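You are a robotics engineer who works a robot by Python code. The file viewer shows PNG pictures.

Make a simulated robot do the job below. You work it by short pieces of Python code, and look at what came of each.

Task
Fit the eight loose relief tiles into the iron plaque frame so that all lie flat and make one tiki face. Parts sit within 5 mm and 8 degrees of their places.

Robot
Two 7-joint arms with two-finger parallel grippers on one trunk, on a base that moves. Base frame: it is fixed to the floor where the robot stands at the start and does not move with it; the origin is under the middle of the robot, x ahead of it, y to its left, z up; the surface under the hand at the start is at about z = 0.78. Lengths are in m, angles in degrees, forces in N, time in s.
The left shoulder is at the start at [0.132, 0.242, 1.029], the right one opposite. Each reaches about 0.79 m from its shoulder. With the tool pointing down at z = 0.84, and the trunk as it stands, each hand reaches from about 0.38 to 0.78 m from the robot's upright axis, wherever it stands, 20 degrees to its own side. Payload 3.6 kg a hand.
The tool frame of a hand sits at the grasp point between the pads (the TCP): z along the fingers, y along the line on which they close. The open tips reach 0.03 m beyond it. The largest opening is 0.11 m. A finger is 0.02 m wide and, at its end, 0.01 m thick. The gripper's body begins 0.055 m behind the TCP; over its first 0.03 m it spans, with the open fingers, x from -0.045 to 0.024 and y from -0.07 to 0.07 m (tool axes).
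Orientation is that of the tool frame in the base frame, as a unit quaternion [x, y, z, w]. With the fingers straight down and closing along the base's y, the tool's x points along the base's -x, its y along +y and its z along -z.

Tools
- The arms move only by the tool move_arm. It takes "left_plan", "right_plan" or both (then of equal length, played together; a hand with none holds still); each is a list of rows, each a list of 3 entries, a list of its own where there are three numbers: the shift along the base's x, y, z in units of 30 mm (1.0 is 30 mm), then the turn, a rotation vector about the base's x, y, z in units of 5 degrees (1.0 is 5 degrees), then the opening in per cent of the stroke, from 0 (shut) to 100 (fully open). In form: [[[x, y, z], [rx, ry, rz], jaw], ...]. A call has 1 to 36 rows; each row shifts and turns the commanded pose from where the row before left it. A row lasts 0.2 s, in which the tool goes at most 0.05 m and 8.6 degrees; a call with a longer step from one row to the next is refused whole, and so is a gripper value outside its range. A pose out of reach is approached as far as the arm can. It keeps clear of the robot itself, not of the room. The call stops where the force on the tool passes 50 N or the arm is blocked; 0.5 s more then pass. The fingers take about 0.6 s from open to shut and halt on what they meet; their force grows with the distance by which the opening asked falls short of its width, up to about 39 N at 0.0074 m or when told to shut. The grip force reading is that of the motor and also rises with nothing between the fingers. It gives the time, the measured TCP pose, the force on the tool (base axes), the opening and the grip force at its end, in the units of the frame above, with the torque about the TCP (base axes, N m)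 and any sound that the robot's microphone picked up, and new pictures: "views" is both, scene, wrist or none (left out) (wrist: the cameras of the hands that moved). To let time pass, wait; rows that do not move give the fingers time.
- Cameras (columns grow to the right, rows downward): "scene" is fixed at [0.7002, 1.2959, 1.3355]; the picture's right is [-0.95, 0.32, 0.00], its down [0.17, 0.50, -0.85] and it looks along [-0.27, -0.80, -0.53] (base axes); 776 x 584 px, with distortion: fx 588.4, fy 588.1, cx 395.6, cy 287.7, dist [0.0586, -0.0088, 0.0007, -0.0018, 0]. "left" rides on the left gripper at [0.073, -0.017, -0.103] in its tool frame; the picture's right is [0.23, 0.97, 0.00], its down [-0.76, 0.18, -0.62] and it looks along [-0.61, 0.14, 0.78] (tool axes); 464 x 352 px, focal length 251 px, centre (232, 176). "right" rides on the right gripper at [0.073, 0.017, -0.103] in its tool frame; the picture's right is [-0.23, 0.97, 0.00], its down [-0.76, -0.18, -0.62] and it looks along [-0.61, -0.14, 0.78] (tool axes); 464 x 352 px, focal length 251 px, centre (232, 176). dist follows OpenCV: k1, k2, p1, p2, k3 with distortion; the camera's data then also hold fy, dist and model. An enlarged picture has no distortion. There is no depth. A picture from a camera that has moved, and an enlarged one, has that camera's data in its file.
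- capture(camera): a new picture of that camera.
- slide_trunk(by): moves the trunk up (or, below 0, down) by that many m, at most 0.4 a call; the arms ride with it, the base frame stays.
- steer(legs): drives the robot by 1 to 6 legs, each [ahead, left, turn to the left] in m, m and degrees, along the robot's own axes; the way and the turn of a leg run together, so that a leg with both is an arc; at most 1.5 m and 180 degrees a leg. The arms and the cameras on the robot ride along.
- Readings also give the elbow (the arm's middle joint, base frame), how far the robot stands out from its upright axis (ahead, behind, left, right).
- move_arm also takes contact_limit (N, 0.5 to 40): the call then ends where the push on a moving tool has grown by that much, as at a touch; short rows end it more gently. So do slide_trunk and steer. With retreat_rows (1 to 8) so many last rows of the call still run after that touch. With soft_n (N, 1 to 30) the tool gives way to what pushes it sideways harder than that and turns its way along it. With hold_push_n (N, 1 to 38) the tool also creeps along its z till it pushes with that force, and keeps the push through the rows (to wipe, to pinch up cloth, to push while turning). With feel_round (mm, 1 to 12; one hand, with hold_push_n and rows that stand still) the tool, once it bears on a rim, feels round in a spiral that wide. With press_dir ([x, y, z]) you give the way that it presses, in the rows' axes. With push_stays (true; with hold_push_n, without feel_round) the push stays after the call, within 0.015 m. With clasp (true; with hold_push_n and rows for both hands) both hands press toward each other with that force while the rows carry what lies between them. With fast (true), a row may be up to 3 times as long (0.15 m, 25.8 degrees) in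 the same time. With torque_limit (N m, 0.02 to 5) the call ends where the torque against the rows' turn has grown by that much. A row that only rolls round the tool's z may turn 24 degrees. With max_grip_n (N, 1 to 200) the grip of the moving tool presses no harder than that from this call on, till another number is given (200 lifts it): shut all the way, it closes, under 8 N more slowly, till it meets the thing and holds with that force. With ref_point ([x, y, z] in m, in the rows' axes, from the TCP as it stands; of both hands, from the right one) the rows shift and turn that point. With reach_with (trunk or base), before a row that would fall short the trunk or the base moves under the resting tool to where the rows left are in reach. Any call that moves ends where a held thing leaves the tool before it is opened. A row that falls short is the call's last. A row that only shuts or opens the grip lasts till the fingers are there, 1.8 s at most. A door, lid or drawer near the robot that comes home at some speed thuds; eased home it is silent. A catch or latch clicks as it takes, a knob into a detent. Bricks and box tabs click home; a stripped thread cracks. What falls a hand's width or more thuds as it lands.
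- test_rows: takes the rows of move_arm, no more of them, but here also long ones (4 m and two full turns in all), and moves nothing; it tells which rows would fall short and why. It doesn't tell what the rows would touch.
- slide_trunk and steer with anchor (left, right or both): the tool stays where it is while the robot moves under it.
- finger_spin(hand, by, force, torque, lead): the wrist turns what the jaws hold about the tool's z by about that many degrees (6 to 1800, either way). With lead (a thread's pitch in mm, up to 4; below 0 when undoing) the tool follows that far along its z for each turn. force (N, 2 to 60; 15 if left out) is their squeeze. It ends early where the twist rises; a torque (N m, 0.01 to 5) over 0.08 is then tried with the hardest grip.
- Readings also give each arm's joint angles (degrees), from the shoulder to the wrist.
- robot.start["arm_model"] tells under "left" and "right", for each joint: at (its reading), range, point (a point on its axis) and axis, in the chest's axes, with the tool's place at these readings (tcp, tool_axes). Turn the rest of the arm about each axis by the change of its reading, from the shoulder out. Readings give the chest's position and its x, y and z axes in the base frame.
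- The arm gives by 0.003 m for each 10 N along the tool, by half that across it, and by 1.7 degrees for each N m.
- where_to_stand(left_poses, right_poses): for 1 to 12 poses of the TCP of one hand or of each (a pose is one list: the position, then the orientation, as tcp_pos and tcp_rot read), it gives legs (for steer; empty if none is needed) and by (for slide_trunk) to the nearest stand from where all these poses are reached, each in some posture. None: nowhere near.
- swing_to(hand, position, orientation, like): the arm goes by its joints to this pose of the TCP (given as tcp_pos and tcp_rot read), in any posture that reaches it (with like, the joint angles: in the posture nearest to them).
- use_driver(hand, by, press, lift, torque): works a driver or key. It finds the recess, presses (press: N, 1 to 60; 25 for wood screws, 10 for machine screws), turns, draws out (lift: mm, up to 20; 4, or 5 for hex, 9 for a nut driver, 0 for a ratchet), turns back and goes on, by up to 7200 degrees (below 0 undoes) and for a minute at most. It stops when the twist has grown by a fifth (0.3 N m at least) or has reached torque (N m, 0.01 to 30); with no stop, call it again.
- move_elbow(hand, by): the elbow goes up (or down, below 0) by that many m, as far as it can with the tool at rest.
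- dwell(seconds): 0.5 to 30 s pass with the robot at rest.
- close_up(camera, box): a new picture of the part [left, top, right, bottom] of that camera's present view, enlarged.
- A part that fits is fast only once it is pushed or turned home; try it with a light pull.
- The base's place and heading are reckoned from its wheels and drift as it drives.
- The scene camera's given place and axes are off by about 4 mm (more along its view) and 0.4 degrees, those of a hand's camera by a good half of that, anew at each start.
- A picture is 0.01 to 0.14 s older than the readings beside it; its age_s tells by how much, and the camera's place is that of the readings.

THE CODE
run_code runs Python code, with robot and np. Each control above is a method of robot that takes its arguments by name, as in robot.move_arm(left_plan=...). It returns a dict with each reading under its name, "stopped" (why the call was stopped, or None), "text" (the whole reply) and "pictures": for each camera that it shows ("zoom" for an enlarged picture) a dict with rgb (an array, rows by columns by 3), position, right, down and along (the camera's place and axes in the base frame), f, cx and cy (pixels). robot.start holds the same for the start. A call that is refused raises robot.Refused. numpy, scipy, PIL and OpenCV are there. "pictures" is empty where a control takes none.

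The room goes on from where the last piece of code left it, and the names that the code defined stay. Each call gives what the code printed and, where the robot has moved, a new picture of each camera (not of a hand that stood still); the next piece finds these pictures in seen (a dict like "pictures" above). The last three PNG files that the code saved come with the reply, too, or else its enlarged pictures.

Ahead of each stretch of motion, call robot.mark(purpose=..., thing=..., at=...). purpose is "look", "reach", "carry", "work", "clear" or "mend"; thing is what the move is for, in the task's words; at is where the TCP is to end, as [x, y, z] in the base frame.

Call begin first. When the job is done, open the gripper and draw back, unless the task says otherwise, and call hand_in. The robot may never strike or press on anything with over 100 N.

Request:
begin()

```text
The code runs in /workdir/runs/start0.
clock: 0.0
left_tcp_pos: [0.3617, 0.4487, 1.0385]
left_tcp_rot: [-0.001, 1.0, -0.001, 0.0]
left_ft_force: [-0.6, -0.5, -0.7]
left_wrist_torque: [-0.01, -0.02, -0.04]
left_grip_width: 0.1099
left_grip_force: 0.1
left_joint angles: [42.9, 131.9, -14.0, 116.1, 163.9, -105.3, 43.9]
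left_elbow: [0.0696, 0.4794, 1.2267]
right_tcp_pos: [0.466, 0.0105, 1.0642]
right_tcp_rot: [0.0, 1.0, 0.0, 0.0]
right_ft_force: [-0.1, 0.9, 0.1]
right_wrist_torque: [-0.02, 0.0, 0.01]
right_grip_width: 0.11
right_grip_force: 0.0
right_joint angles: [144.4, 9.4, -92.7, 87.2, -93.6, 116.7, -140.6]
right_elbow: [0.3876, -0.2641, 1.2145]
trunk travel left (down, up): [-0.149, 0.614]
robot x, y, heading: [-0.0018, -0.0008, -0.0]
stands out: [0.525, 0.277, 0.55, 0.321]
chest position: [0.1137, 0.001, 1.0355]
chest axes: [[0.9492, -0.0001, -0.3148], [0.0, 1.0, -0.0002], [0.3148, 0.0002, 0.9492]]
at 0 s; pictures: scene, right, left
```

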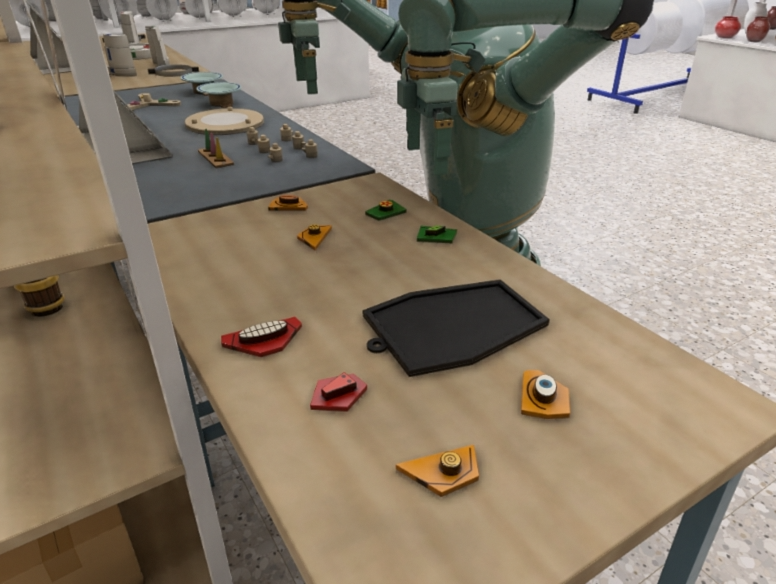

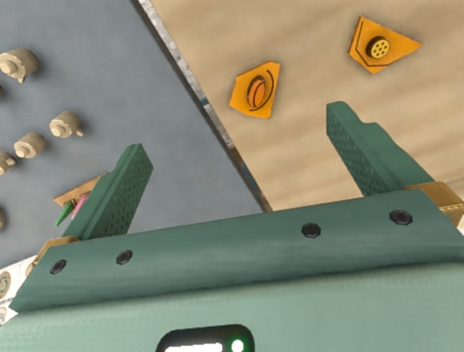

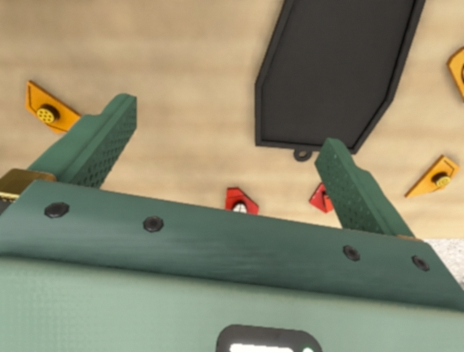

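```python
import numpy as np, cv2, os
from PIL import Image
print(robot.start.keys())
for k,v in robot.start['pictures'].items():
    print(k,{a:(b if a!='rgb' else b.shape) for a,b in v.items()})
print(robot.start['arm_model'])
r=robot.close_up(camera='scene',box=[340,250,580,430])
print(r['text'])
print({a:(b if a!='rgb' else b.shape) for a,b in r['pictures']['zoom'].items()})
```

```text
dict_keys(['stopped', 'text', 'clock', 'left_tcp_pos', 'left_tcp_rot', 'left_ft_force', 'left_wrist_torque', 'left_grip_width', 'left_grip_force', 'left_joint angles', 'left_elbow', 'right_tcp_pos', 'right_tcp_rot', 'right_ft_force', 'right_wrist_torque', 'right_grip_width', 'right_grip_force', 'right_joint angles', 'right_elbow', 'trunk travel left (down, up)', 'robot x, y, heading', 'stands out', 'chest position', 'chest axes', 'pictures', 'arm_model'])
scene {'position': array([0.7002, 1.2959, 1.3355]), 'right': array([-0.9476,  0.3194,  0.    ]), 'down': array([ 0.1689,  0.501 , -0.8488]), 'along': array([-0.2711, -0.8043, -0.5287]), 'f': 588.4, 'cx': 395.6, 'cy': 287.7, 'fy': 588.1, 'dist': array([ 0.0586, -0.0088,  0.0007, -0.0018,  0.    ]), 'model': 'radial', 'age_s': 0.047, 'rgb': (584, 776, 3)}
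right {'position': array([0.3933, 0.0268, 1.1669]), 'right': array([0.2282, 0.9736, 0.    ]), 'down': array([ 0.7625, -0.1788,  0.6219]), 'along': array([ 0.6055, -0.1418, -0.7831]), 'f': 251.1, 'cx': 232.0, 'cy': 176.0, 'age_s': 0.048, 'rgb': (352, 464, 3)}
left {'position': array([0.2879, 0.4309, 1.1427]), 'right': array([-2.290e-01,  9.734e-01, -1.000e-04]), 'down': array([0.7609, 0.1791, 0.6237]), 'along': array([ 0.6072,  0.1427, -0.7817]), 'f': 251.1, 'cx': 232.0, 'cy': 176.0, 'age_s': 0.015, 'rgb': (352, 464, 3)}
{'left': {'at': [42.9, 131.85, -13.99, 116.08, 163.86, -105.34, 43.85], 'range': [[-66.0, 170.0], [-23.0, 147.0], [-147.0, 147.0], [2.0, 144.0], [-164.0, 164.0], [-164.0, 164.0], [-172.0, 172.0]], 'point': [[0.0193, 0.1735, 0.0002], [0.0193, 0.2415, 0.0002], [-0.0232, 0.3112, 0.0459], [-0.0982, 0.4786, 0.1681], [-0.012, 0.4833, 0.2116], [0.1736, 0.4476, 0.2626], [0.191, 0.4476, 0.2104]], 'axis': [[0.0001, -1.0, -0.0002], [0.7322, -0.0001, 0.6811], [0.4545, -0.7448, -0.4887], [0.3152, 0.6475, -0.6938], [-0.9481, 0.1826, -0.2603], [-0.7263, -0.6254, 0.2853], [-0.3153, -0.0007, 0.949]], 'slides': [False, False, False, False, False, False, False], 'tcp': [0.2335, 0.4477, 0.0823], 'tool_axes': [[-0.949, -0.001, -0.3153], [-0.0012, 1.0, 0.0003], [0.3153, 0.0007, -0.949]]}, 'right': {'at': [144.42, 9.43, -92.74, 87.16, -93.61, 116.67, -140.61], 'range': [[-66.0, 170.0], [-23.0, 147.0], [-147.0, 147.0], [2.0, 144.0], [-164.0, 164.0], [-164.0, 164.0], [-172.0, 172.0]], 'point': [[0.0193, -0.1739, 0.0001], [0.0193, -0.2419, 0.0001], [0.073, -0.2573, 0.0752], [0.2022, -0.2643, 0.2536], [0.2337, -0.1806, 0.2902], [0.2654, 0.0105, 0.3186], [0.2827, 0.0106, 0.2664]], 'axis': [[0.0001, -1.0, -0.0002], [0.8136, 0.0002, -0.5814], [0.5735, -0.164, 0.8026], [-0.8081, 0.047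, 0.5871], [0.1623, 0.976, 0.1452], [-0.3641, 0.6693, -0.6477], [0.315, 0.0002, -0.9491]], 'slides': [False, False, False, False, False, False, False], 'tcp': [0.3253, 0.0106, 0.1383], 'tool_axes': [[-0.9491, 0.0, -0.315], [-0.0001, 1.0, 0.0002], [0.315, 0.0002, -0.9491]]}}
3.24 times; it has an f, cx and cy of its own
{'position': array([0.7002, 1.2959, 1.3355]), 'right': array([-0.9476,  0.3194,  0.    ]), 'down': array([ 0.1689,  0.501 , -0.8488]), 'along': array([-0.2711, -0.8043, -0.5287]), 'f': 1908.7, 'cx': 180.1, 'cy': 123.0, 'age_s': 0.047, 'rgb': (584, 776, 3)}
at 0 s; pictures: 002_zoom.png
```

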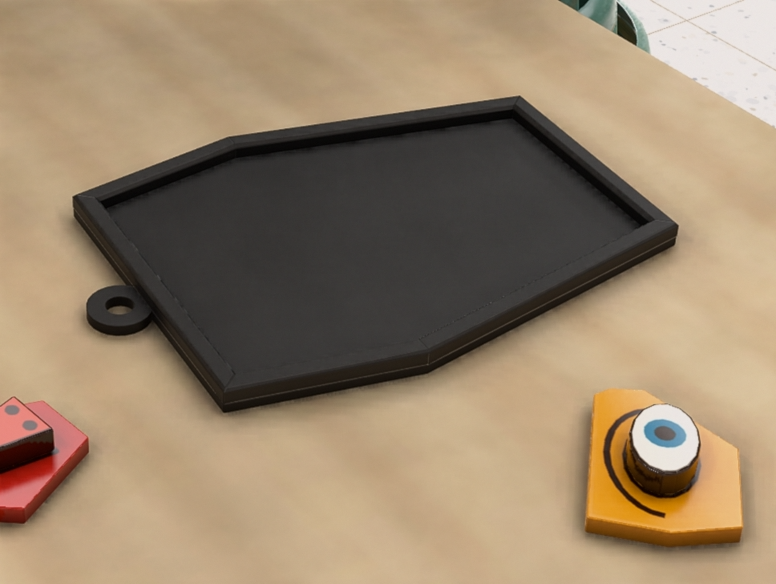

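```python
Z={}
def zoom(name,cam,box,save=True):
    r=robot.close_up(camera=cam,box=[int(b) for b in box])
    p=r['pictures']['zoom']; Z[name]=p
    if save: Image.fromarray(p['rgb']).save(name+'.png')
    return p
C={'mouth':(262,336),'nose':(339,391),'cheekA':(440,468),'eyeA':(546,394),'eyeB':(288,203),'cheekB':(314,236),'gA':(386,209),'gB':(437,234)}
for n,(u,v) in C.items():
    zoom('s_'+n,'scene',[u-64,v-48,u+64,v+48],False)
zoom('s_frame','scene',[350,245,570,410],False)
def mont(names,fn,cols=2):
    ims=[Z[n]['rgb'] for n in names]
    while len(ims)%cols: ims.append(np.zeros_like(ims[0]))
    Image.fromarray(np.vstack([np.hstack(ims[i:i+cols]) for i in range(0,len(ims),cols)])).save(fn)
mont(['s_mouth','s_nose','s_cheekA','s_eyeA'],'a.png')
mont(['s_eyeB','s_cheekB','s_gA','s_gB'],'b.png')
```

```text
at 0 s; pictures: a.png, b.png
```

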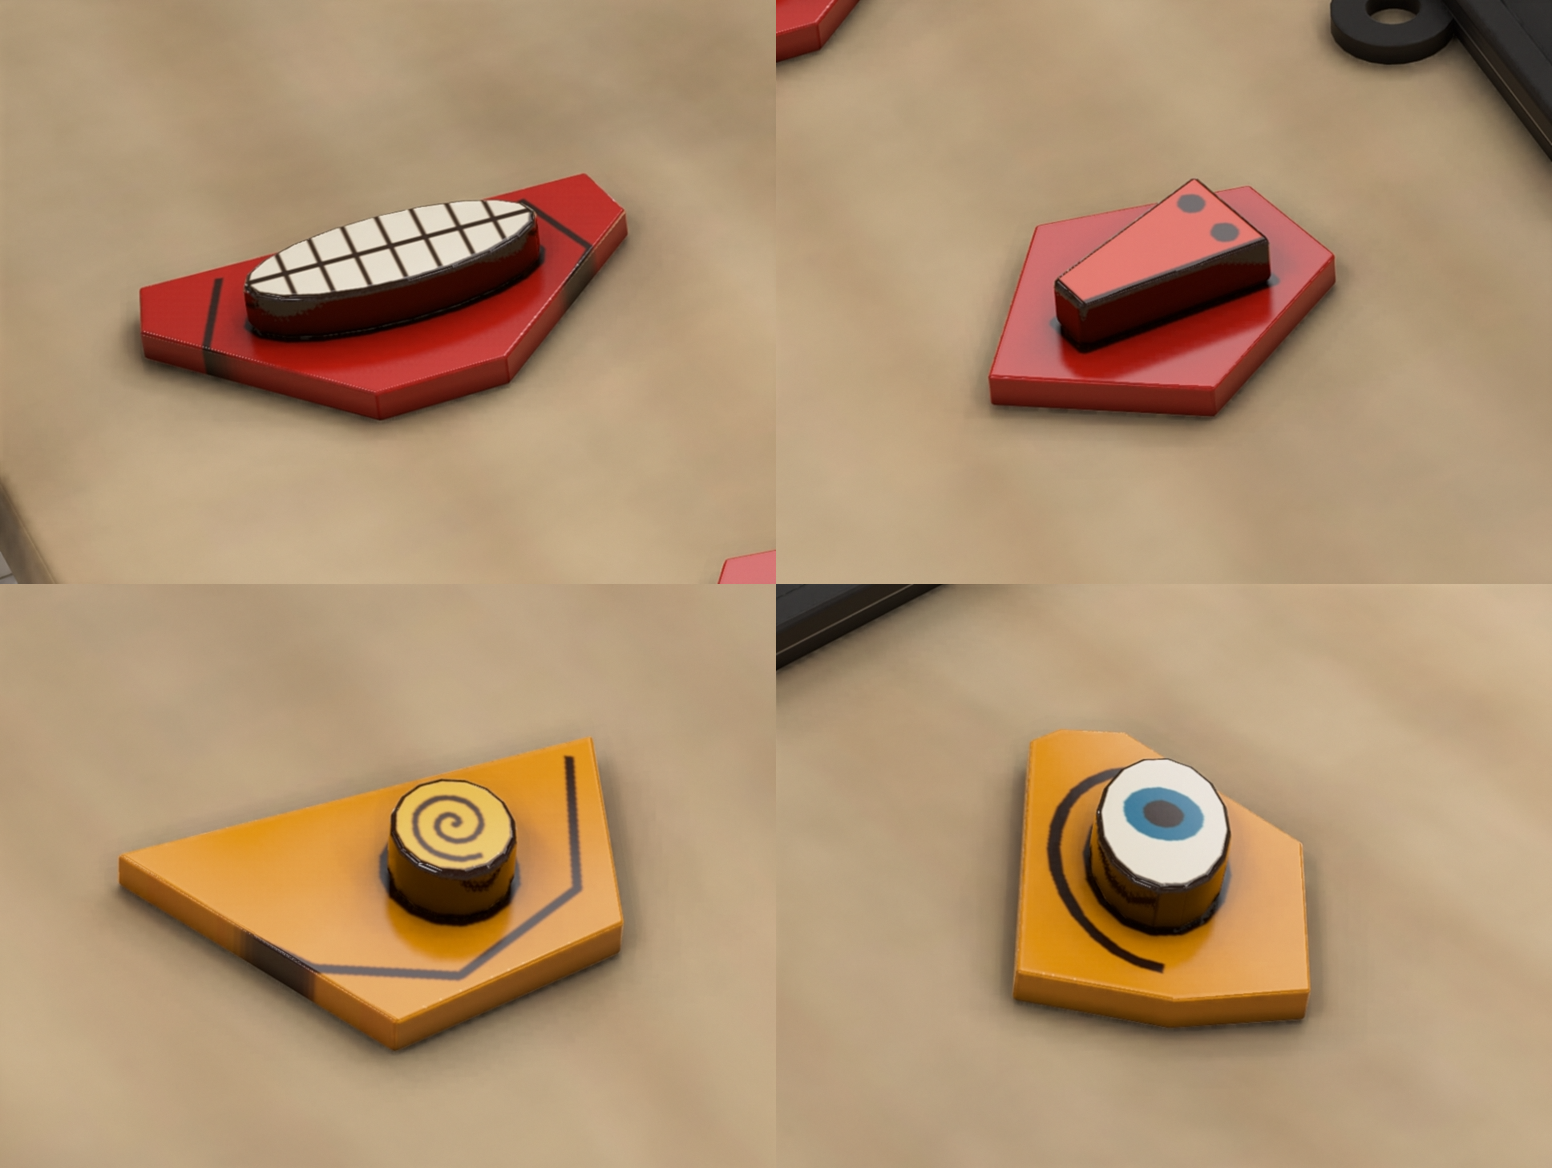

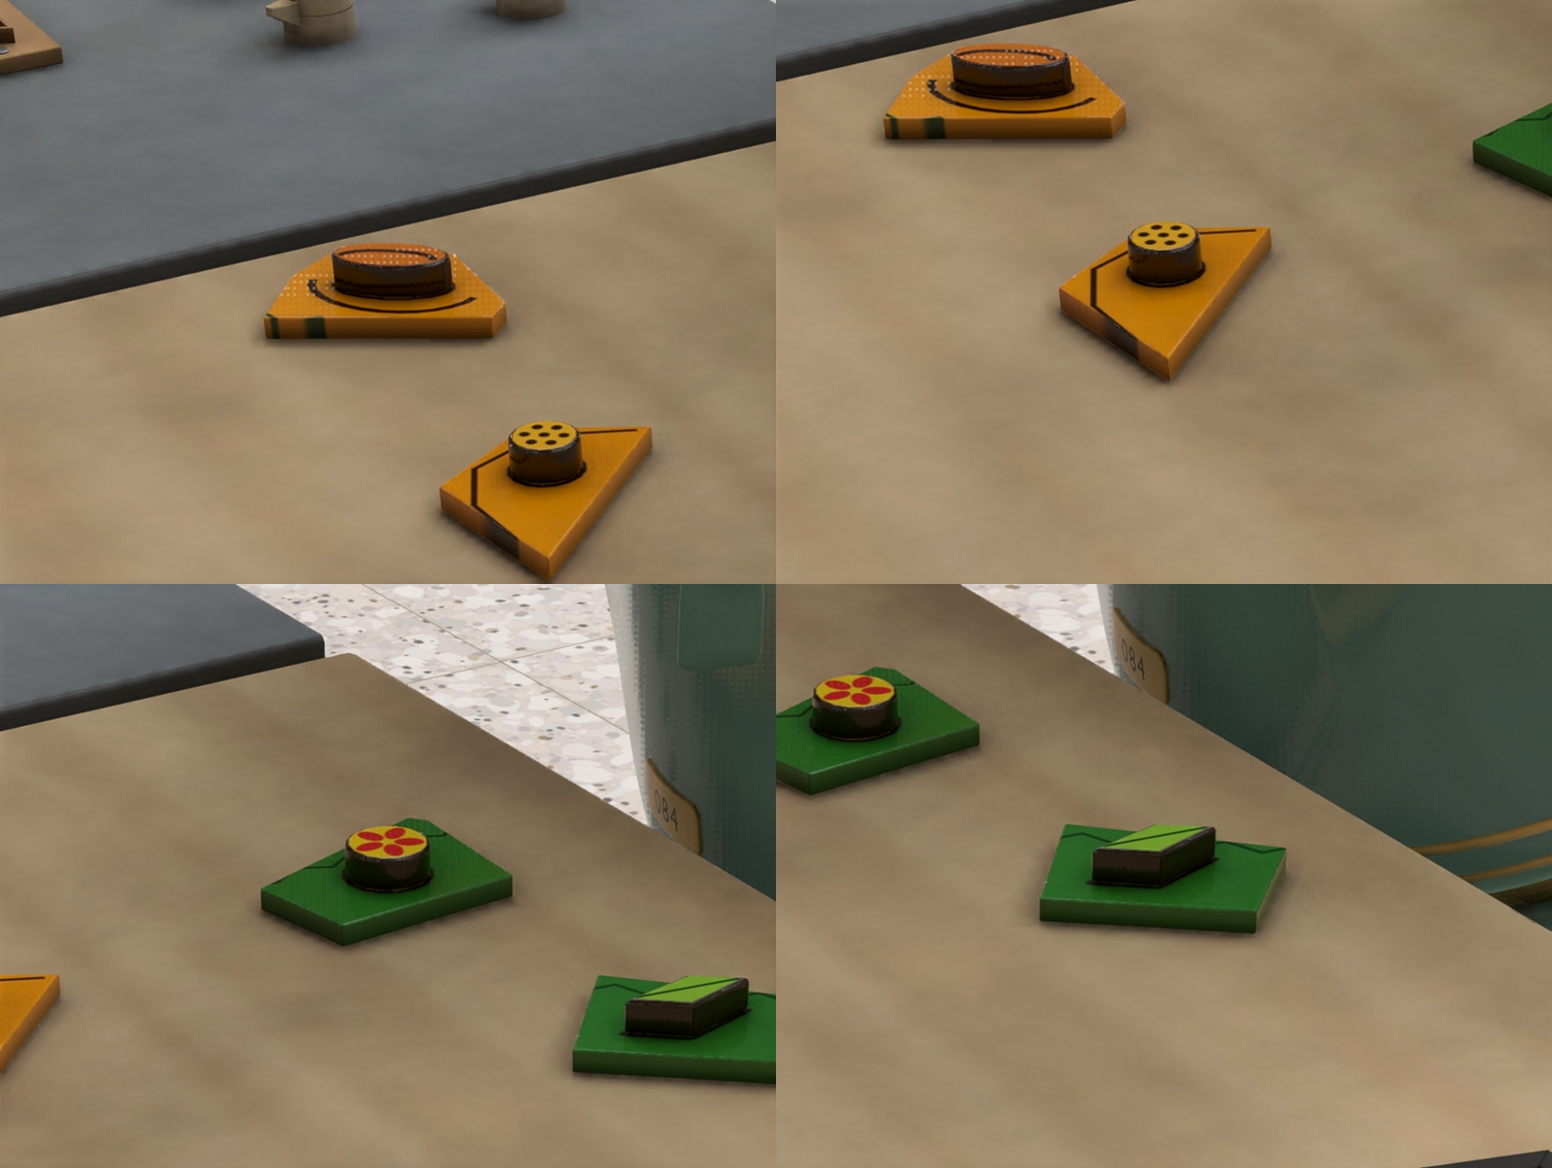

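```python
def ray(p,u,v):
    d=p['along']+p['right']*(u-p['cx'])/p['f']+p['down']*(v-p['cy'])/p.get('fy',p['f'])
    return d
def bp(p,u,v,z):
    d=ray(p,u,v); t=(z-p['position'][2])/d[2]; return p['position']+t*d
def proj(p,P):
    P=np.asarray(P,float); d=P-p['position']
    R=np.array([p['right'],p['down'],p['along']]).T
    c=d@np.linalg.inv(R).T
    x=c[...,0]/c[...,2]; y=c[...,1]/c[...,2]
    if 'dist' in p:
        k1,k2,p1,p2,k3=p['dist']; r2=x*x+y*y; k=1+k1*r2+k2*r2*r2
        x,y=x*k+2*p1*x*y+p2*(r2+2*x*x), y*k+p1*(r2+2*y*y)+2*p2*x*y
    return np.stack([p['cx']+p['f']*x,p['cy']+p.get('fy',p['f'])*y],-1)
def ortho(p,c,z,half=0.08,res=0.00025):
    # image up = +x, image right = -y
    n=int(round(2*half/res)); i=(np.arange(n)-n/2)*res
    X=c[0]-i[:,None]+0*i[None,:]; Y=c[1]-i[None,:]+0*i[:,None]
    uv=proj(p,np.stack([X,Y,X*0+z],-1)).astype(np.float32)
    return cv2.remap(p['rgb'],uv[...,0],uv[...,1],cv2.INTER_CUBIC)
pos={}
ims=[]
for n in C:
    p=Z['s_'+n]; c=bp(p,388,292,0.788); pos[n]=c; print(n,c.round(4))
    ims.append(ortho(p,c,0.788,0.08,0.0004))
Image.fromarray(np.vstack([np.hstack(ims[:4]),np.hstack(ims[4:])])).save('a.png')
p=Z['s_frame']; c=bp(p,388,292,0.79); print(c)
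Image.fromarray(ortho(p,c,0.79,0.16,0.0004)).save('b.png')
zoom('r_eyeB','right',[215,55,305,123],False)
zoom('r_cheekB','right',[338,8,428,76],False)
zoom('l_frame','left',[225,0,445,166],False)
zoom('l_cheekB','left',[10,70,100,138],False)
mont(['r_eyeB','r_cheekB','l_frame','l_cheekB'],'c.png')
```

```text
mouth [0.6603 0.5314 0.788 ]
nose [0.5782 0.6918 0.788 ]
cheekA [0.4978 0.8592 0.788 ]
eyeA [0.3131 0.7872 0.788 ]
eyeB [0.5345 0.039  0.788 ]
cheekB [0.5132 0.2204 0.788 ]
gA [0.3334 0.141  0.788 ]
gB [0.2719 0.2922 0.788 ]
[0.36225999 0.61099416 0.79      ]
at 0 s; pictures: a.png, b.png, c.png
```

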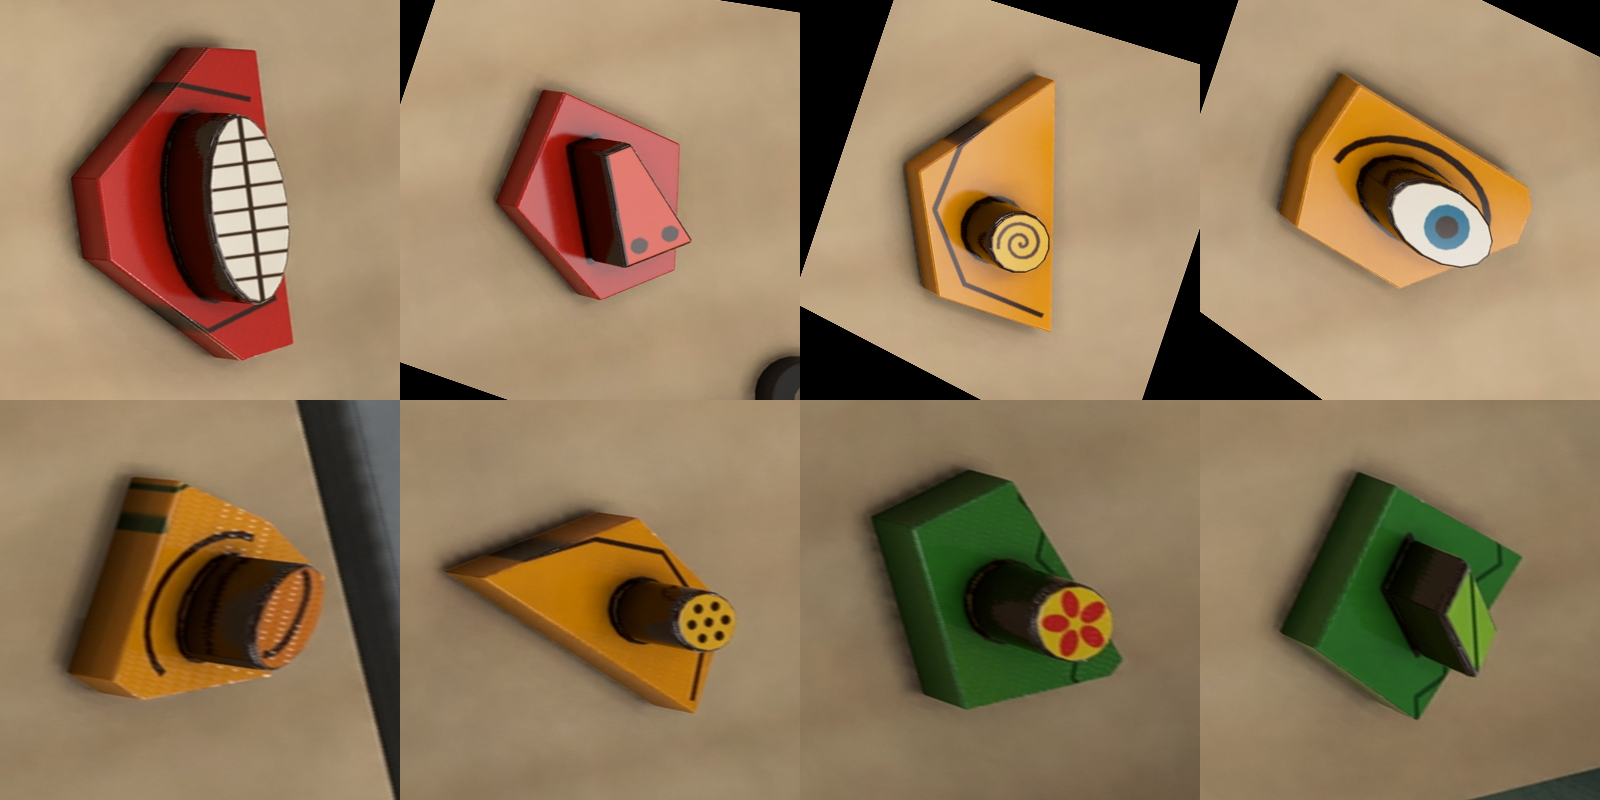

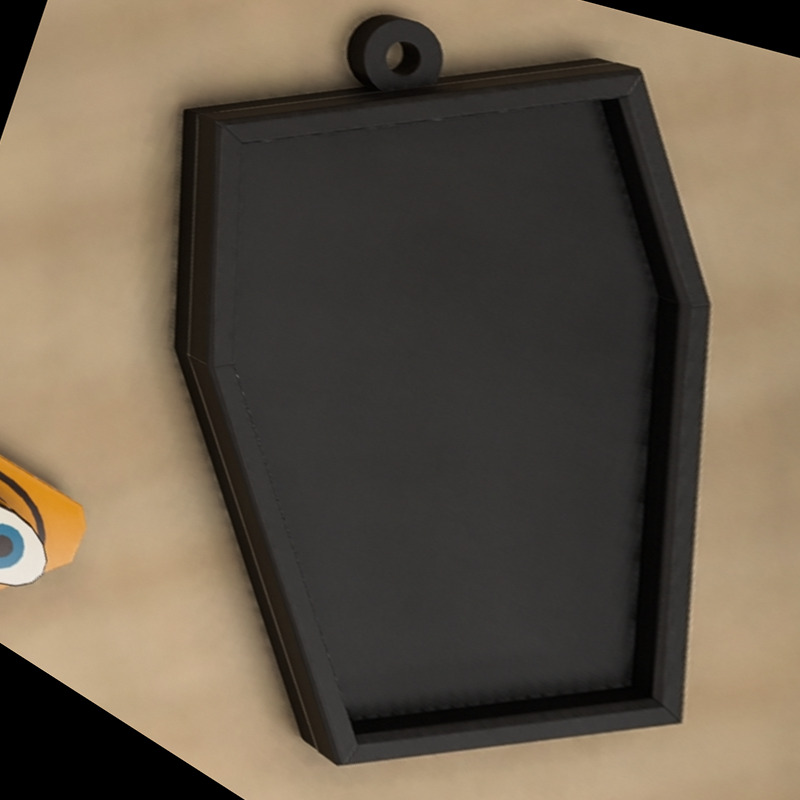

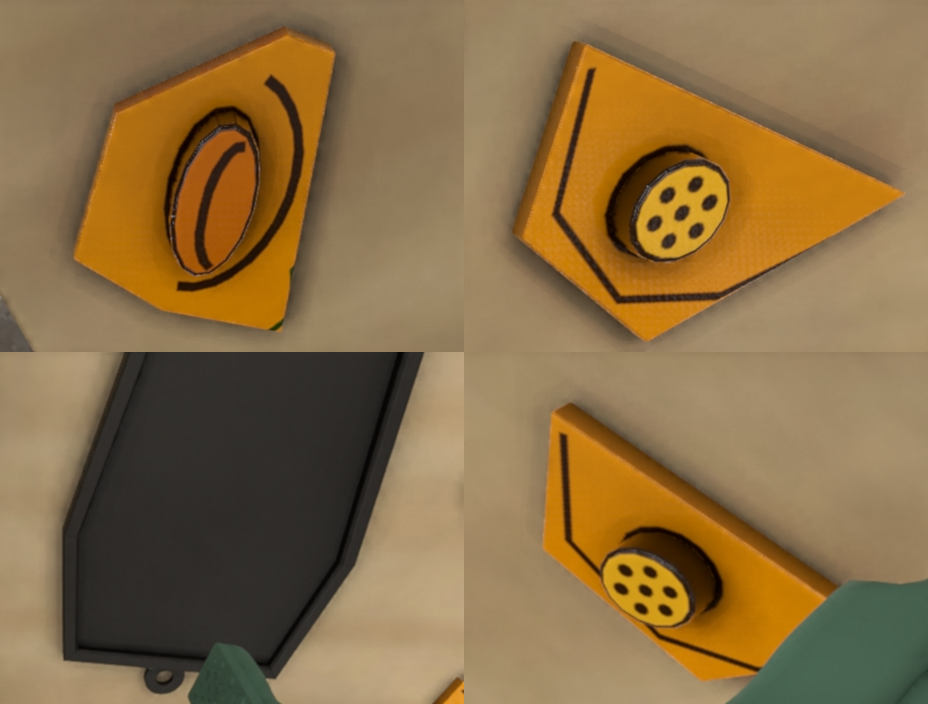

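```python
def tri(obs):
    A=np.zeros((3,3));b=np.zeros(3)
    for p,u,v in obs:
        d=ray(p,u,v);d/=np.linalg.norm(d);M=np.eye(3)-np.outer(d,d);A+=M;b+=M@p['position']
    X=np.linalg.solve(A,b)
    e=[]
    for p,u,v in obs:
        d=ray(p,u,v);d/=np.linalg.norm(d);w=X-p['position'];e.append(np.linalg.norm(w-d*(w@d))*1000)
    return X.round(4),np.round(e,1)
s=Z['s_cheekB'];r_=Z['r_cheekB'];l_=Z['l_cheekB']
print('boss top',tri([(s,1163-776,236),(r_,682-464,213),(l_,646-464,591-352)]),tri([(r_,682-464,213),(l_,646-464,591-352)]))
print('corner',tri([(s,1271-776,228),(r_,585-464,44),(l_,552-464,412-352)]),tri([(r_,585-464,44),(l_,552-464,412-352)]))
print('tip',tri([(s,1169-776,358),(r_,905-464,194)]))
print('c3',tri([(s,1060-776,290),(r_,648-464,341),(l_,701-464,681-352)]))
def vert(p,top,bot,zb):
    B=bp(p,*bot,zb); 
    zs=np.linspace(0,0.04,401); e=[np.linalg.norm(proj(p,B+[0,0,z])-top) for z in zs]; return zs[np.argmin(e)].round(4),round(min(e),2)
print(vert(Z['s_mouth'],(380,393),(380,419),0.78),vert(Z['s_nose'],(1215-776,388),(1215-776,415),0.78),vert(Z['s_cheekA'],(394,1020-584),(394,1051-584),0.78))
print('boss',vert(Z['s_nose'],(1084-776,305),(1085-776,350),0.788))
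Image.fromarray(cv2.resize(np.clip(Z['s_frame']['rgb'].astype(float)*2.5,0,255).astype(np.uint8),None,fx=2,fy=2,interpolation=cv2.INTER_CUBIC)).save('a.png')
```

```text
boss top (array([0.5096, 0.2012, 0.7998]), array([1. , 2.5, 1.7])) (array([0.51  , 0.201 , 0.7999]), array([2.1, 2.1]))
corner (array([0.4677, 0.1792, 0.7862]), array([1.1, 2.6, 1.8])) (array([0.4682, 0.179 , 0.7865]), array([2.2, 2.2]))
tip (array([0.5229, 0.2651, 0.7873]), array([1.8, 1.8]))
c3 (array([0.5465, 0.2024, 0.7863]), array([1.4, 2.6, 1.6]))
(np.float64(0.0079), np.float64(3.93)) (np.float64(0.008), np.float64(1.58)) (np.float64(0.0087), np.float64(1.9))
boss (np.float64(0.0131), np.float64(2.74))
at 0 s; pictures: a.png
```

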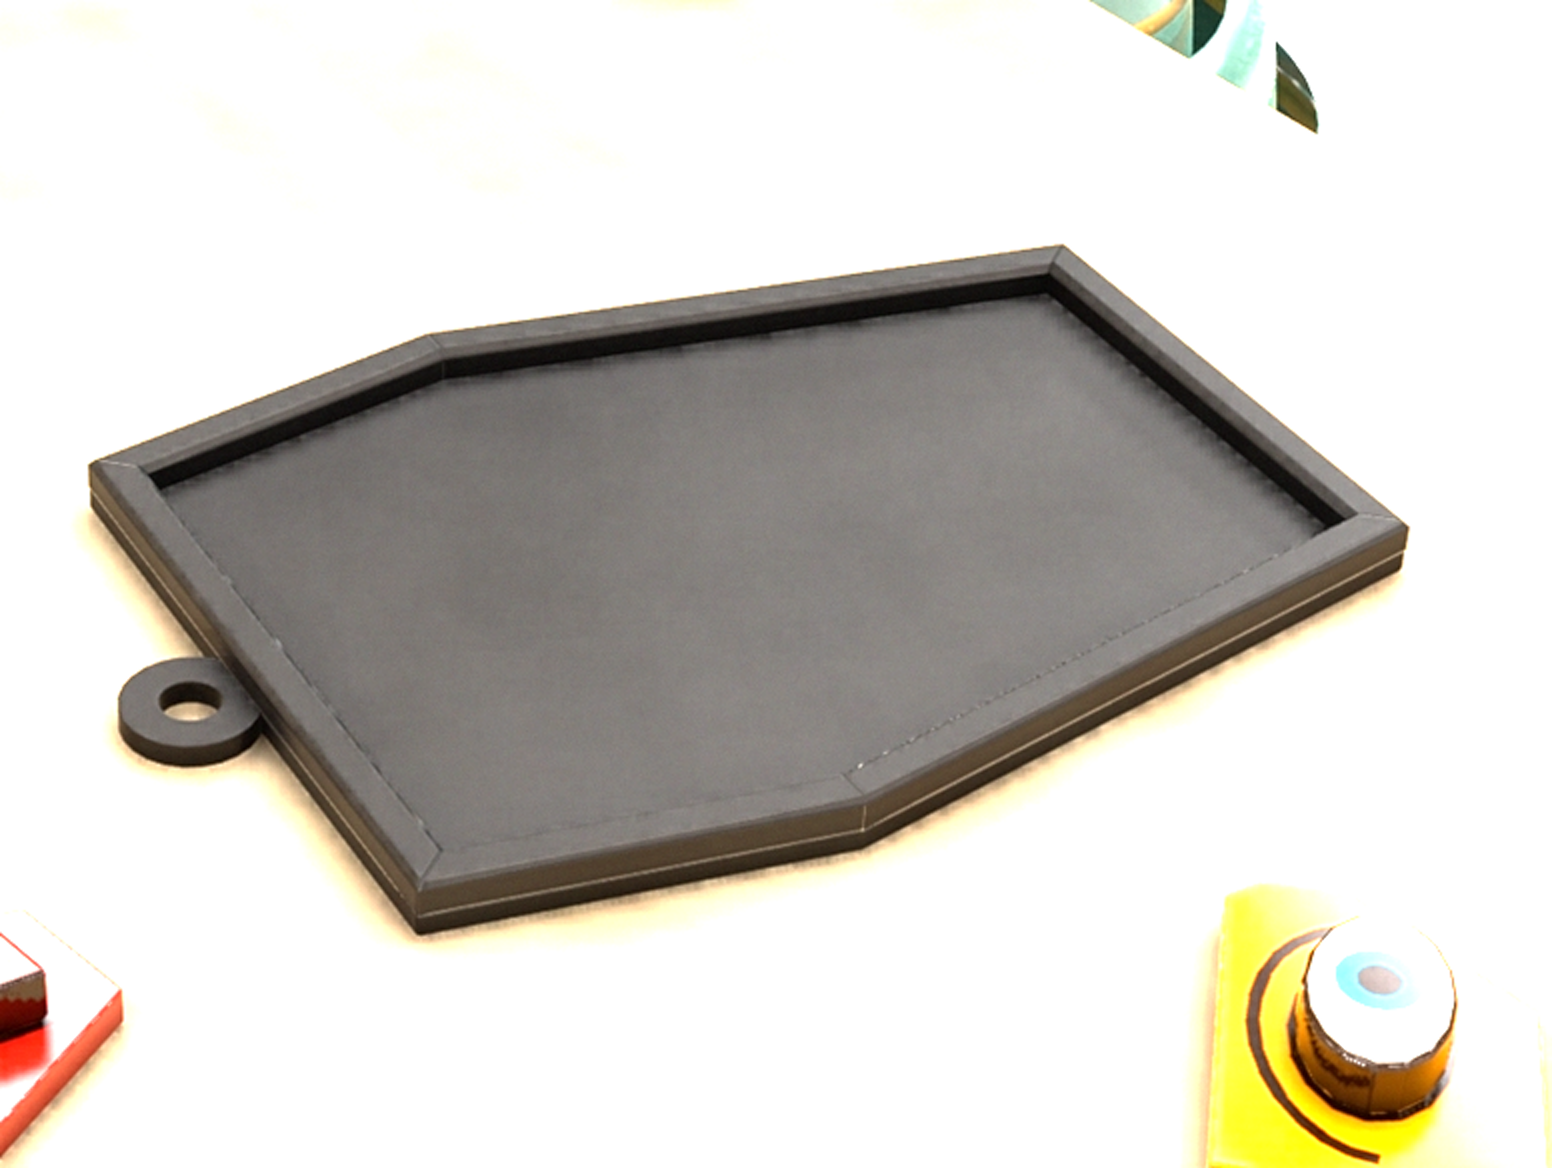

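```python
ZT=0.7865
px={
'mouth':('s_mouth',(0,0),[(140,289),(585,174),(627,211),(508,357),(380,393),(142,333)]),
'nose':('s_nose',(776,0),[(1037,226),(1250,186),(1335,256),(1215,388),(990,375)]),
'cheekA':('s_cheekA',(0,584),[(120,857),(591,738),(622,922),(394,1020)]),
'eyeA':('s_eyeA',(776,584),[(1031,741),(1064,730),(1123,733),(1303,843),(1309,990),(1172,998),(1016,968)]),
'eyeB':('r_eyeB',(0,0),[(116,112),(288,38),(334,59),(281,331),(165,310),(75,258)]),
'cheekB':('r_cheekB',(464,0),[(585,44),(905,194),(648,341),(525,240)]),
'gA':('s_gA',(0,584),[(262,889),(409,819),(430,821),(512,874),(344,921)]),
'gB':('s_gB',(776,584),[(1066,824),(1286,848),(1256,911),(1041,898)]),
}
poly={}
def desc(P):
    P=np.asarray(P)[:,:2]; E=np.roll(P,-1,0)-P; L=np.linalg.norm(E,axis=1); a=np.degrees(np.arctan2(E[:,1],E[:,0]))
    for i in range(len(P)):
        print('   ',(P[i]*1000).round(1),'int %.1f'%(180-abs((a[i]-a[i-1]+180)%360-180)),' edge %.1f dir %.1f'%(L[i]*1000,a[i]))
for n,(k,o,pts) in px.items():
    poly[n]=np.array([bp(Z[k],u-o[0],v-o[1],ZT) for u,v in pts])[:,:2]
    print(n); desc(poly[n])
pf=Z['s_frame']
fo=np.array([bp(pf,u/2,v/2,0.7895) for u,v in [(90,464),(432,335),(1062,245),(1408,527),(864,806),(415,892)]])
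fi=np.array([bp(pf,u/2,v/2,0.7895) for u,v in [(139,471),(443,352),(1052,268),(1352,515),(846,775),(441,850)]])
print('frame outer');desc(fo);print('inner');desc(fi)
print(vert(pf,(415/2,892/2),(417/2,935/2),0.7785),vert(pf,(415/2,916/2),(417/2,935/2),0.7785),vert(pf,(1052/2,268/2),(1049/2,292/2),0.7825))
ims=[]
for k,n in [('s_gA','gA'),('s_gB','gB'),('s_eyeA','eyeA'),('r_eyeB','eyeB')]:
    im=ortho(Z[k],poly[n].mean(0),ZT,0.06,0.0002); ims.append(np.clip(im*1.3,0,255).astype(np.uint8))
Image.fromarray(np.vstack([np.hstack(ims[:2]),np.hstack(ims[2:])])).save('a.png')
```

```text
mouth
    [720.2 507.7] int 100.4  edge 118.4 dir -172.8
    [602.7 492.7] int 102.5  edge 21.9 dir 109.8
    [595.3 513.3] int 123.0  edge 66.4 dir 52.7
    [635.5 566.2] int 135.0  edge 32.5 dir 7.7
    [667.8 570.6] int 133.1  edge 69.1 dir -39.2
    [721.3 526.9] int 126.1  edge 19.2 dir -93.1
nose
    [600.3 658.8] int 111.9  edge 50.6 dir 177.7
    [549.8 660.8] int 114.1  edge 32.4 dir 111.8
    [537.8 690.8] int 110.0  edge 49.7 dir 41.8
    [574.8 724. ] int 114.9  edge 50.0 dir -23.3
    [620.7 704.2] int 89.1  edge 49.8 dir -114.2
cheekA
    [545.1 836.8] int 55.1  edge 100.6 dir 179.3
    [444.6 838.1] int 73.0  edge 46.9 dir 72.2
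    [458.9 882.8] int 116.0  edge 50.8 dir 8.2
    [509.1 890. ] int 115.9  edge 64.2 dir -55.9
eyeA
    [317.3 734.8] int 127.9  edge 9.4 dir -173.5
    [307.9 733.7] int 150.3  edge 13.8 dir 156.8
    [295.3 739.1] int 135.0  edge 50.7 dir 111.9
    [276.4 786.2] int 127.0  edge 48.3 dir 58.9
    [301.3 827.6] int 107.1  edge 30.2 dir -14.0
    [330.7 820.2] int 159.3  edge 33.2 dir -34.7
    [358.  801.3] int 93.2  edge 78.0 dir -121.4
eyeB
    [507.4   8.4] int 128.2  edge 51.2 dir 99.6
    [498.8  58.9] int 134.8  edge 14.4 dir 54.4
    [507.2  70.7] int 107.4  edge 82.3 dir -18.2
    [585.4  45. ] int 84.1  edge 37.8 dir -114.1
    [570.   10.4] int 159.7  edge 33.0 dir -134.3
    [546.9 -13.1] int 105.8  edge 45.1 dir 151.4
cheekB
    [470.3 179.8] int 72.9  edge 101.6 dir 57.4
    [525.1 265.4] int 53.8  edge 66.7 dir -68.8
    [549.2 203.2] int 113.8  edge 50.1 dir -135.0
    [513.8 167.7] int 119.5  edge 45.1 dir 164.5
gA
    [379.8 134. ] int 92.0  edge 83.4 dir -148.5
    [308.7  90.4] int 116.6  edge 8.3 dir 148.1
    [301.7  94.8] int 135.4  edge 57.6 dir 103.4
    [288.3 150.8] int 91.7  edge 73.6 dir 15.1
    [359.4 169.9] int 104.4  edge 41.3 dir -60.5
gB
    [288.1 241. ] int 86.4  edge 77.8 dir 147.3
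    [222.7 283. ] int 87.4  edge 49.5 dir 54.6
    [251.3 323.4] int 99.2  edge 72.3 dir -26.2
    [316.2 291.5] int 87.1  edge 57.8 dir -119.1
frame outer
    [494.3 515.3] int 99.4  edge 98.8 dir -163.9
    [399.4 487.8] int 160.1  edge 166.4 dir 176.2
    [233.4 498.8] int 100.9  edge 138.4 dir 97.2
    [216.2 636.1] int 100.9  edge 168.9 dir 18.1
    [376.7 688.5] int 159.7  edge 97.8 dir -2.3
    [474.4 684.6] int 99.0  edge 170.5 dir -83.3
inner
    [484.3 521.7] int 99.6  edge 88.6 dir -163.1
    [399.5 496. ] int 158.8  edge 159.0 dir 175.6
    [241. 508.] int 101.6  edge 120.7 dir 97.2
    [225.8 627.8] int 101.2  edge 158.2 dir 18.5
    [375.9 677.9] int 158.9  edge 89.1 dir -2.6
    [464.8 673.8] int 99.9  edge 153.3 dir -82.7
(np.float64(0.0113), np.float64(1.34)) (np.float64(0.005), np.float64(1.15)) (np.float64(0.0071), np.float64(0.2))
at 0 s; pictures: a.png
```

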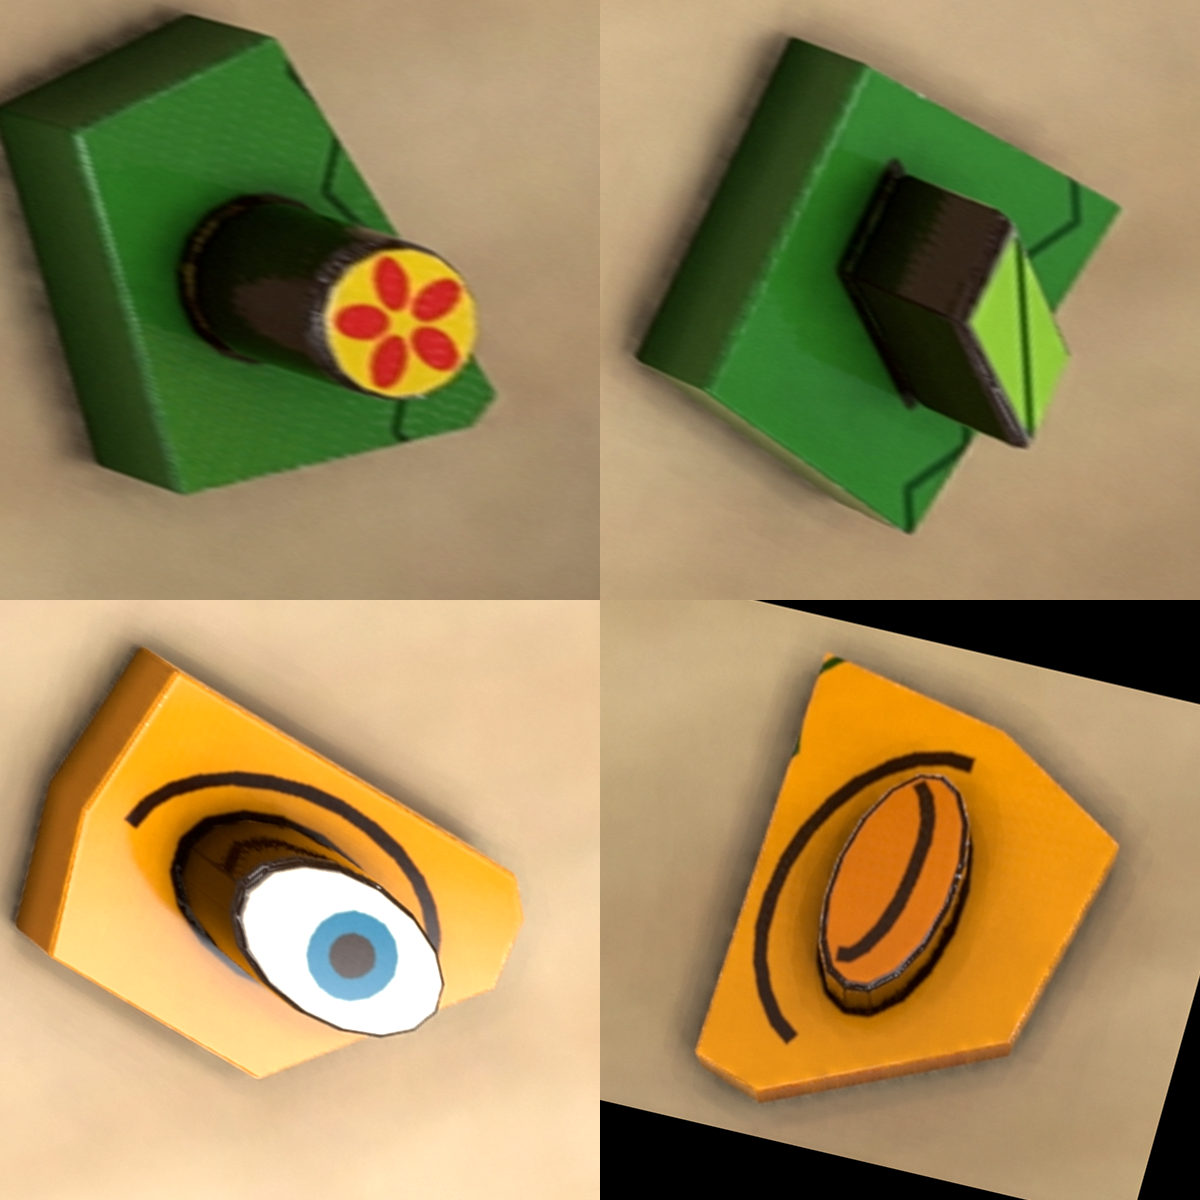

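```python
from scipy.optimize import least_squares
def R2(t): return np.array([[np.cos(t),-np.sin(t)],[np.sin(t),np.cos(t)]])
def xf(P,q): return np.asarray(P)@R2(q[2]).T+q[:2]
names=list(poly)
# adjacency: (tile, edge, other, edge); frame edges: 0 upper right,1 lower right,2 bottom,3 lower left,4 upper left,5 top
adj=[('mouth',0,'F',2),('mouth',1,'F',3),('mouth',5,'F',1),('mouth',2,'cheekA',3),('mouth',3,'nose',1),('mouth',4,'cheekB',1),
('nose',2,'cheekA',2),('nose',3,'eyeA',2),('nose',4,'eyeB',0),('nose',0,'cheekB',2),
('cheekA',0,'F',3),('cheekA',1,'eyeA',3),('cheekB',0,'F',1),('cheekB',3,'eyeB',5),
('eyeA',4,'F',3),('eyeA',5,'F',4),('eyeA',6,'gB',0),('eyeA',0,'gA',1),('eyeA',1,'eyeB',1),
('eyeB',2,'gA',0),('eyeB',3,'F',0),('eyeB',4,'F',1),('gA',2,'gB',3),('gA',3,'F',5),('gA',4,'F',0),('gB',1,'F',4),('gB',2,'F',5)]
def edge(P,i): return P[i],P[(i+1)%len(P)]
def outd(P,i,X):
    a,b=edge(P,i); t=(b-a)/np.linalg.norm(b-a); n=np.array([-t[1],t[0]])  # outward for CW
    return (np.asarray(X)-a)@n
def assemble(L,F,q0,verbose=True):
    def gaps(x):
        W={n:xf(L[n],x[3*i:3*i+3]) for i,n in enumerate(names)}; out=[]
        for a,i,b,j in adj:
            e=np.array(edge(W[a],i))
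            out.append(-outd(F,j,e) if b=='F' else outd(W[b],j,e))
        return np.array(out)
    isF=np.array([a[2]=='F' for a in adj])
    def res(x): return ((gaps(x)-np.where(isF,x[-1],x[-2])[:,None])*1000).ravel()
    s=least_squares(res,np.r_[np.concatenate([q0[n] for n in names]),0.001,0.001])
    if verbose:
        print('gap tile/wall',s.x[-2:]*1000,'rms',np.sqrt(np.mean(s.fun**2)))
        for a,g in zip(adj,gaps(s.x)): print(a,(g*1000).round(1))
    return {n:s.x[3*i:3*i+3] for i,n in enumerate(names)}
F=fi[:,:2]
cen={n:poly[n].mean(0) for n in names}; L={n:poly[n]-cen[n] for n in names}
q0={}
def eang(P,i): a,b=edge(P,i); return np.arctan2(*(b-a)[::-1])
for a,i,b,j in adj:
    if b=='F' and a not in q0: q0[a]=np.r_[F.mean(0),eang(F,j)-eang(L[a],i)]
q0['nose']=np.r_[F.mean(0),eang(F,2)-eang(L['nose'],1)]
Q=assemble(L,F,q0)
for n in names: print(n,cen[n].round(3),Q[n][:2].round(3),round((np.degrees(Q[n][2])+180)%360-180,1))
im=np.full((700,560,3),255,np.uint8)
def topx(P): return np.stack([280-(P[:,1]-0.585)*2500,350-(P[:,0]-0.355)*2500],1).round().astype(np.int32)
cv2.polylines(im,[topx(F)],True,(0,0,0),1,cv2.LINE_AA)
for n in names:
    P=topx(xf(L[n],Q[n])); cv2.polylines(im,[P],True,(255,0,0),1,cv2.LINE_AA); cv2.putText(im,n,tuple(int(v) for v in P.mean(0)-[25,0]),0,0.5,(0,0,255))
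Image.fromarray(im).save('a.png')
ps=robot.start['pictures']['scene']
for uv in [(376,172),(775,404),(722,484),(150,222),(310,583),(220,583),(120,245),(180,470)]: print(uv,bp(ps,*uv,0.7785).round(3))
```

```text
gap tile/wall [2.61147982 2.49071003] rms 0.6454317489514582
('mouth', 0, 'F', 2) [2.6 2.9]
('mouth', 1, 'F', 3) [1.9 1.5]
('mouth', 5, 'F', 1) [1.7 1.4]
('mouth', 2, 'cheekA', 3) [2.  2.6]
('mouth', 3, 'nose', 1) [2.8 2.8]
('mouth', 4, 'cheekB', 1) [3.1 2.1]
('nose', 2, 'cheekA', 2) [2.8 2.4]
('nose', 3, 'eyeA', 2) [2.  3.1]
('nose', 4, 'eyeB', 0) [3.1 2.5]
('nose', 0, 'cheekB', 2) [2.4 2.4]
('cheekA', 0, 'F', 3) [2.  2.4]
('cheekA', 1, 'eyeA', 3) [2.5 2.2]
('cheekB', 0, 'F', 1) [2.5 2. ]
('cheekB', 3, 'eyeB', 5) [2.7 2.5]
('eyeA', 4, 'F', 3) [3.3 3.6]
('eyeA', 5, 'F', 4) [2.6 2.7]
('eyeA', 6, 'gB', 0) [1.7 1.9]
('eyeA', 0, 'gA', 1) [2.6 4.4]
('eyeA', 1, 'eyeB', 1) [3.5 2.8]
('eyeB', 2, 'gA', 0) [3.2 2.5]
('eyeB', 3, 'F', 0) [2.7 2.4]
('eyeB', 4, 'F', 1) [3.5 2.8]
('gA', 2, 'gB', 3) [2.5 2.1]
('gA', 3, 'F', 5) [2.7 3.9]
('gA', 4, 'F', 0) [4.2 1.4]
('gB', 1, 'F', 4) [2.5 2. ]
('gB', 2, 'F', 5) [1.6 1.9]
mouth [0.657 0.53 ] [0.265 0.572] -90.2
nose [0.577 0.688] [0.342 0.581] -14.2
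cheekA [0.489 0.862] [0.313 0.629] -161.0
eyeA [0.312 0.778] [0.386 0.629] 31.9
eyeB [0.536 0.03 ] [0.394 0.538] -48.7
cheekB [0.515 0.204] [0.324 0.528] 118.6
gA [0.328 0.128] [0.443 0.563] -98.8
gB [0.27  0.285] [0.441 0.635] -56.7
(376, 172) [ 0.28  -0.111  0.778]
(775, 404) [0.022 0.897 0.778]
(722, 484) [0.192 0.98  0.778]
(150, 222) [0.836 0.02  0.778]
(310, 583) [0.672 0.946 0.778]
(220, 583) [0.756 0.918 0.778]
(120, 245) [0.892 0.115 0.778]
(180, 470) [0.791 0.757 0.778]
at 0 s; pictures: a.png
```

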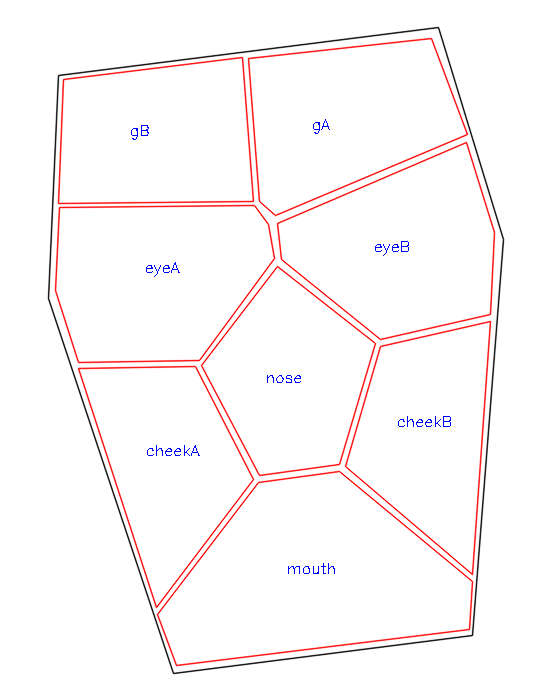

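```python
from scipy.spatial.transform import Rotation as Rot
def quat(psi): return (Rot.from_euler('z',psi,degrees=True)*Rot.from_quat([0,1,0,0])).as_quat()
def pose(xy,psi,z=0.82): return [float(xy[0]),float(xy[1]),z]+[float(v) for v in quat(psi)]
th={n:(np.degrees(Q[n][2])+180)%360-180 for n in names}
psi={'mouth':7,'nose':21,'cheekA':100,'eyeA':65,'eyeB':-20,'cheekB':-60,'gA':30,'gB':20}
for n in names:
    r=robot.where_to_stand(left_poses=[pose(cen[n],psi[n]),pose(Q[n][:2],psi[n]+th[n])]); print(n,r['text'])
r=robot.where_to_stand(left_poses=[pose(cen[n],psi[n]) for n in names]+[pose(Q[n][:2],psi[n]+th[n]) for n in ['mouth','gA','gB','cheekA']]); print('all left',r['text'])
A=['mouth','nose','cheekA','eyeA'];B=['eyeB','cheekB','gA','gB']
r=robot.where_to_stand(left_poses=[pose(cen[n],psi[n]) for n in A]+[pose(Q[n][:2],psi[n]+th[n]) for n in A],right_poses=[pose(cen[n],psi[n]) for n in B]+[pose(Q[n][:2],psi[n]+th[n]) for n in B]); print('both',r['text'])
print(r.keys())
zoom('s_base','scene',[400,130,640,310])
```

```text
mouth legs: [[0.075, 0.15, 0.0], [0.0, 0.0, -15.0]]
by: 0.1
nose legs: [[0.075, 0.225, 0.0]]
by: 0.1
cheekA legs: [[0.0, 0.375, 0.0]]
by: 0.1
eyeA legs: [[0.0, 0.075, 0.0]]
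by: 0.0
eyeB legs: []
by: 0.0
cheekB legs: []
by: 0.0
gA legs: [[0.0, 0.075, 0.0]]
by: 0.0
gB legs: [[0.0, 0.15, 0.0]]
by: 0.1
all left legs: [[0.0, 0.375, 0.0], [0.0, 0.0, -60.0]]
by: 0.2
both legs: None
by: None
dict_keys(['stopped', 'text', 'legs', 'by', 'pictures'])
at 0 s; pictures: scene, s_base.png
```

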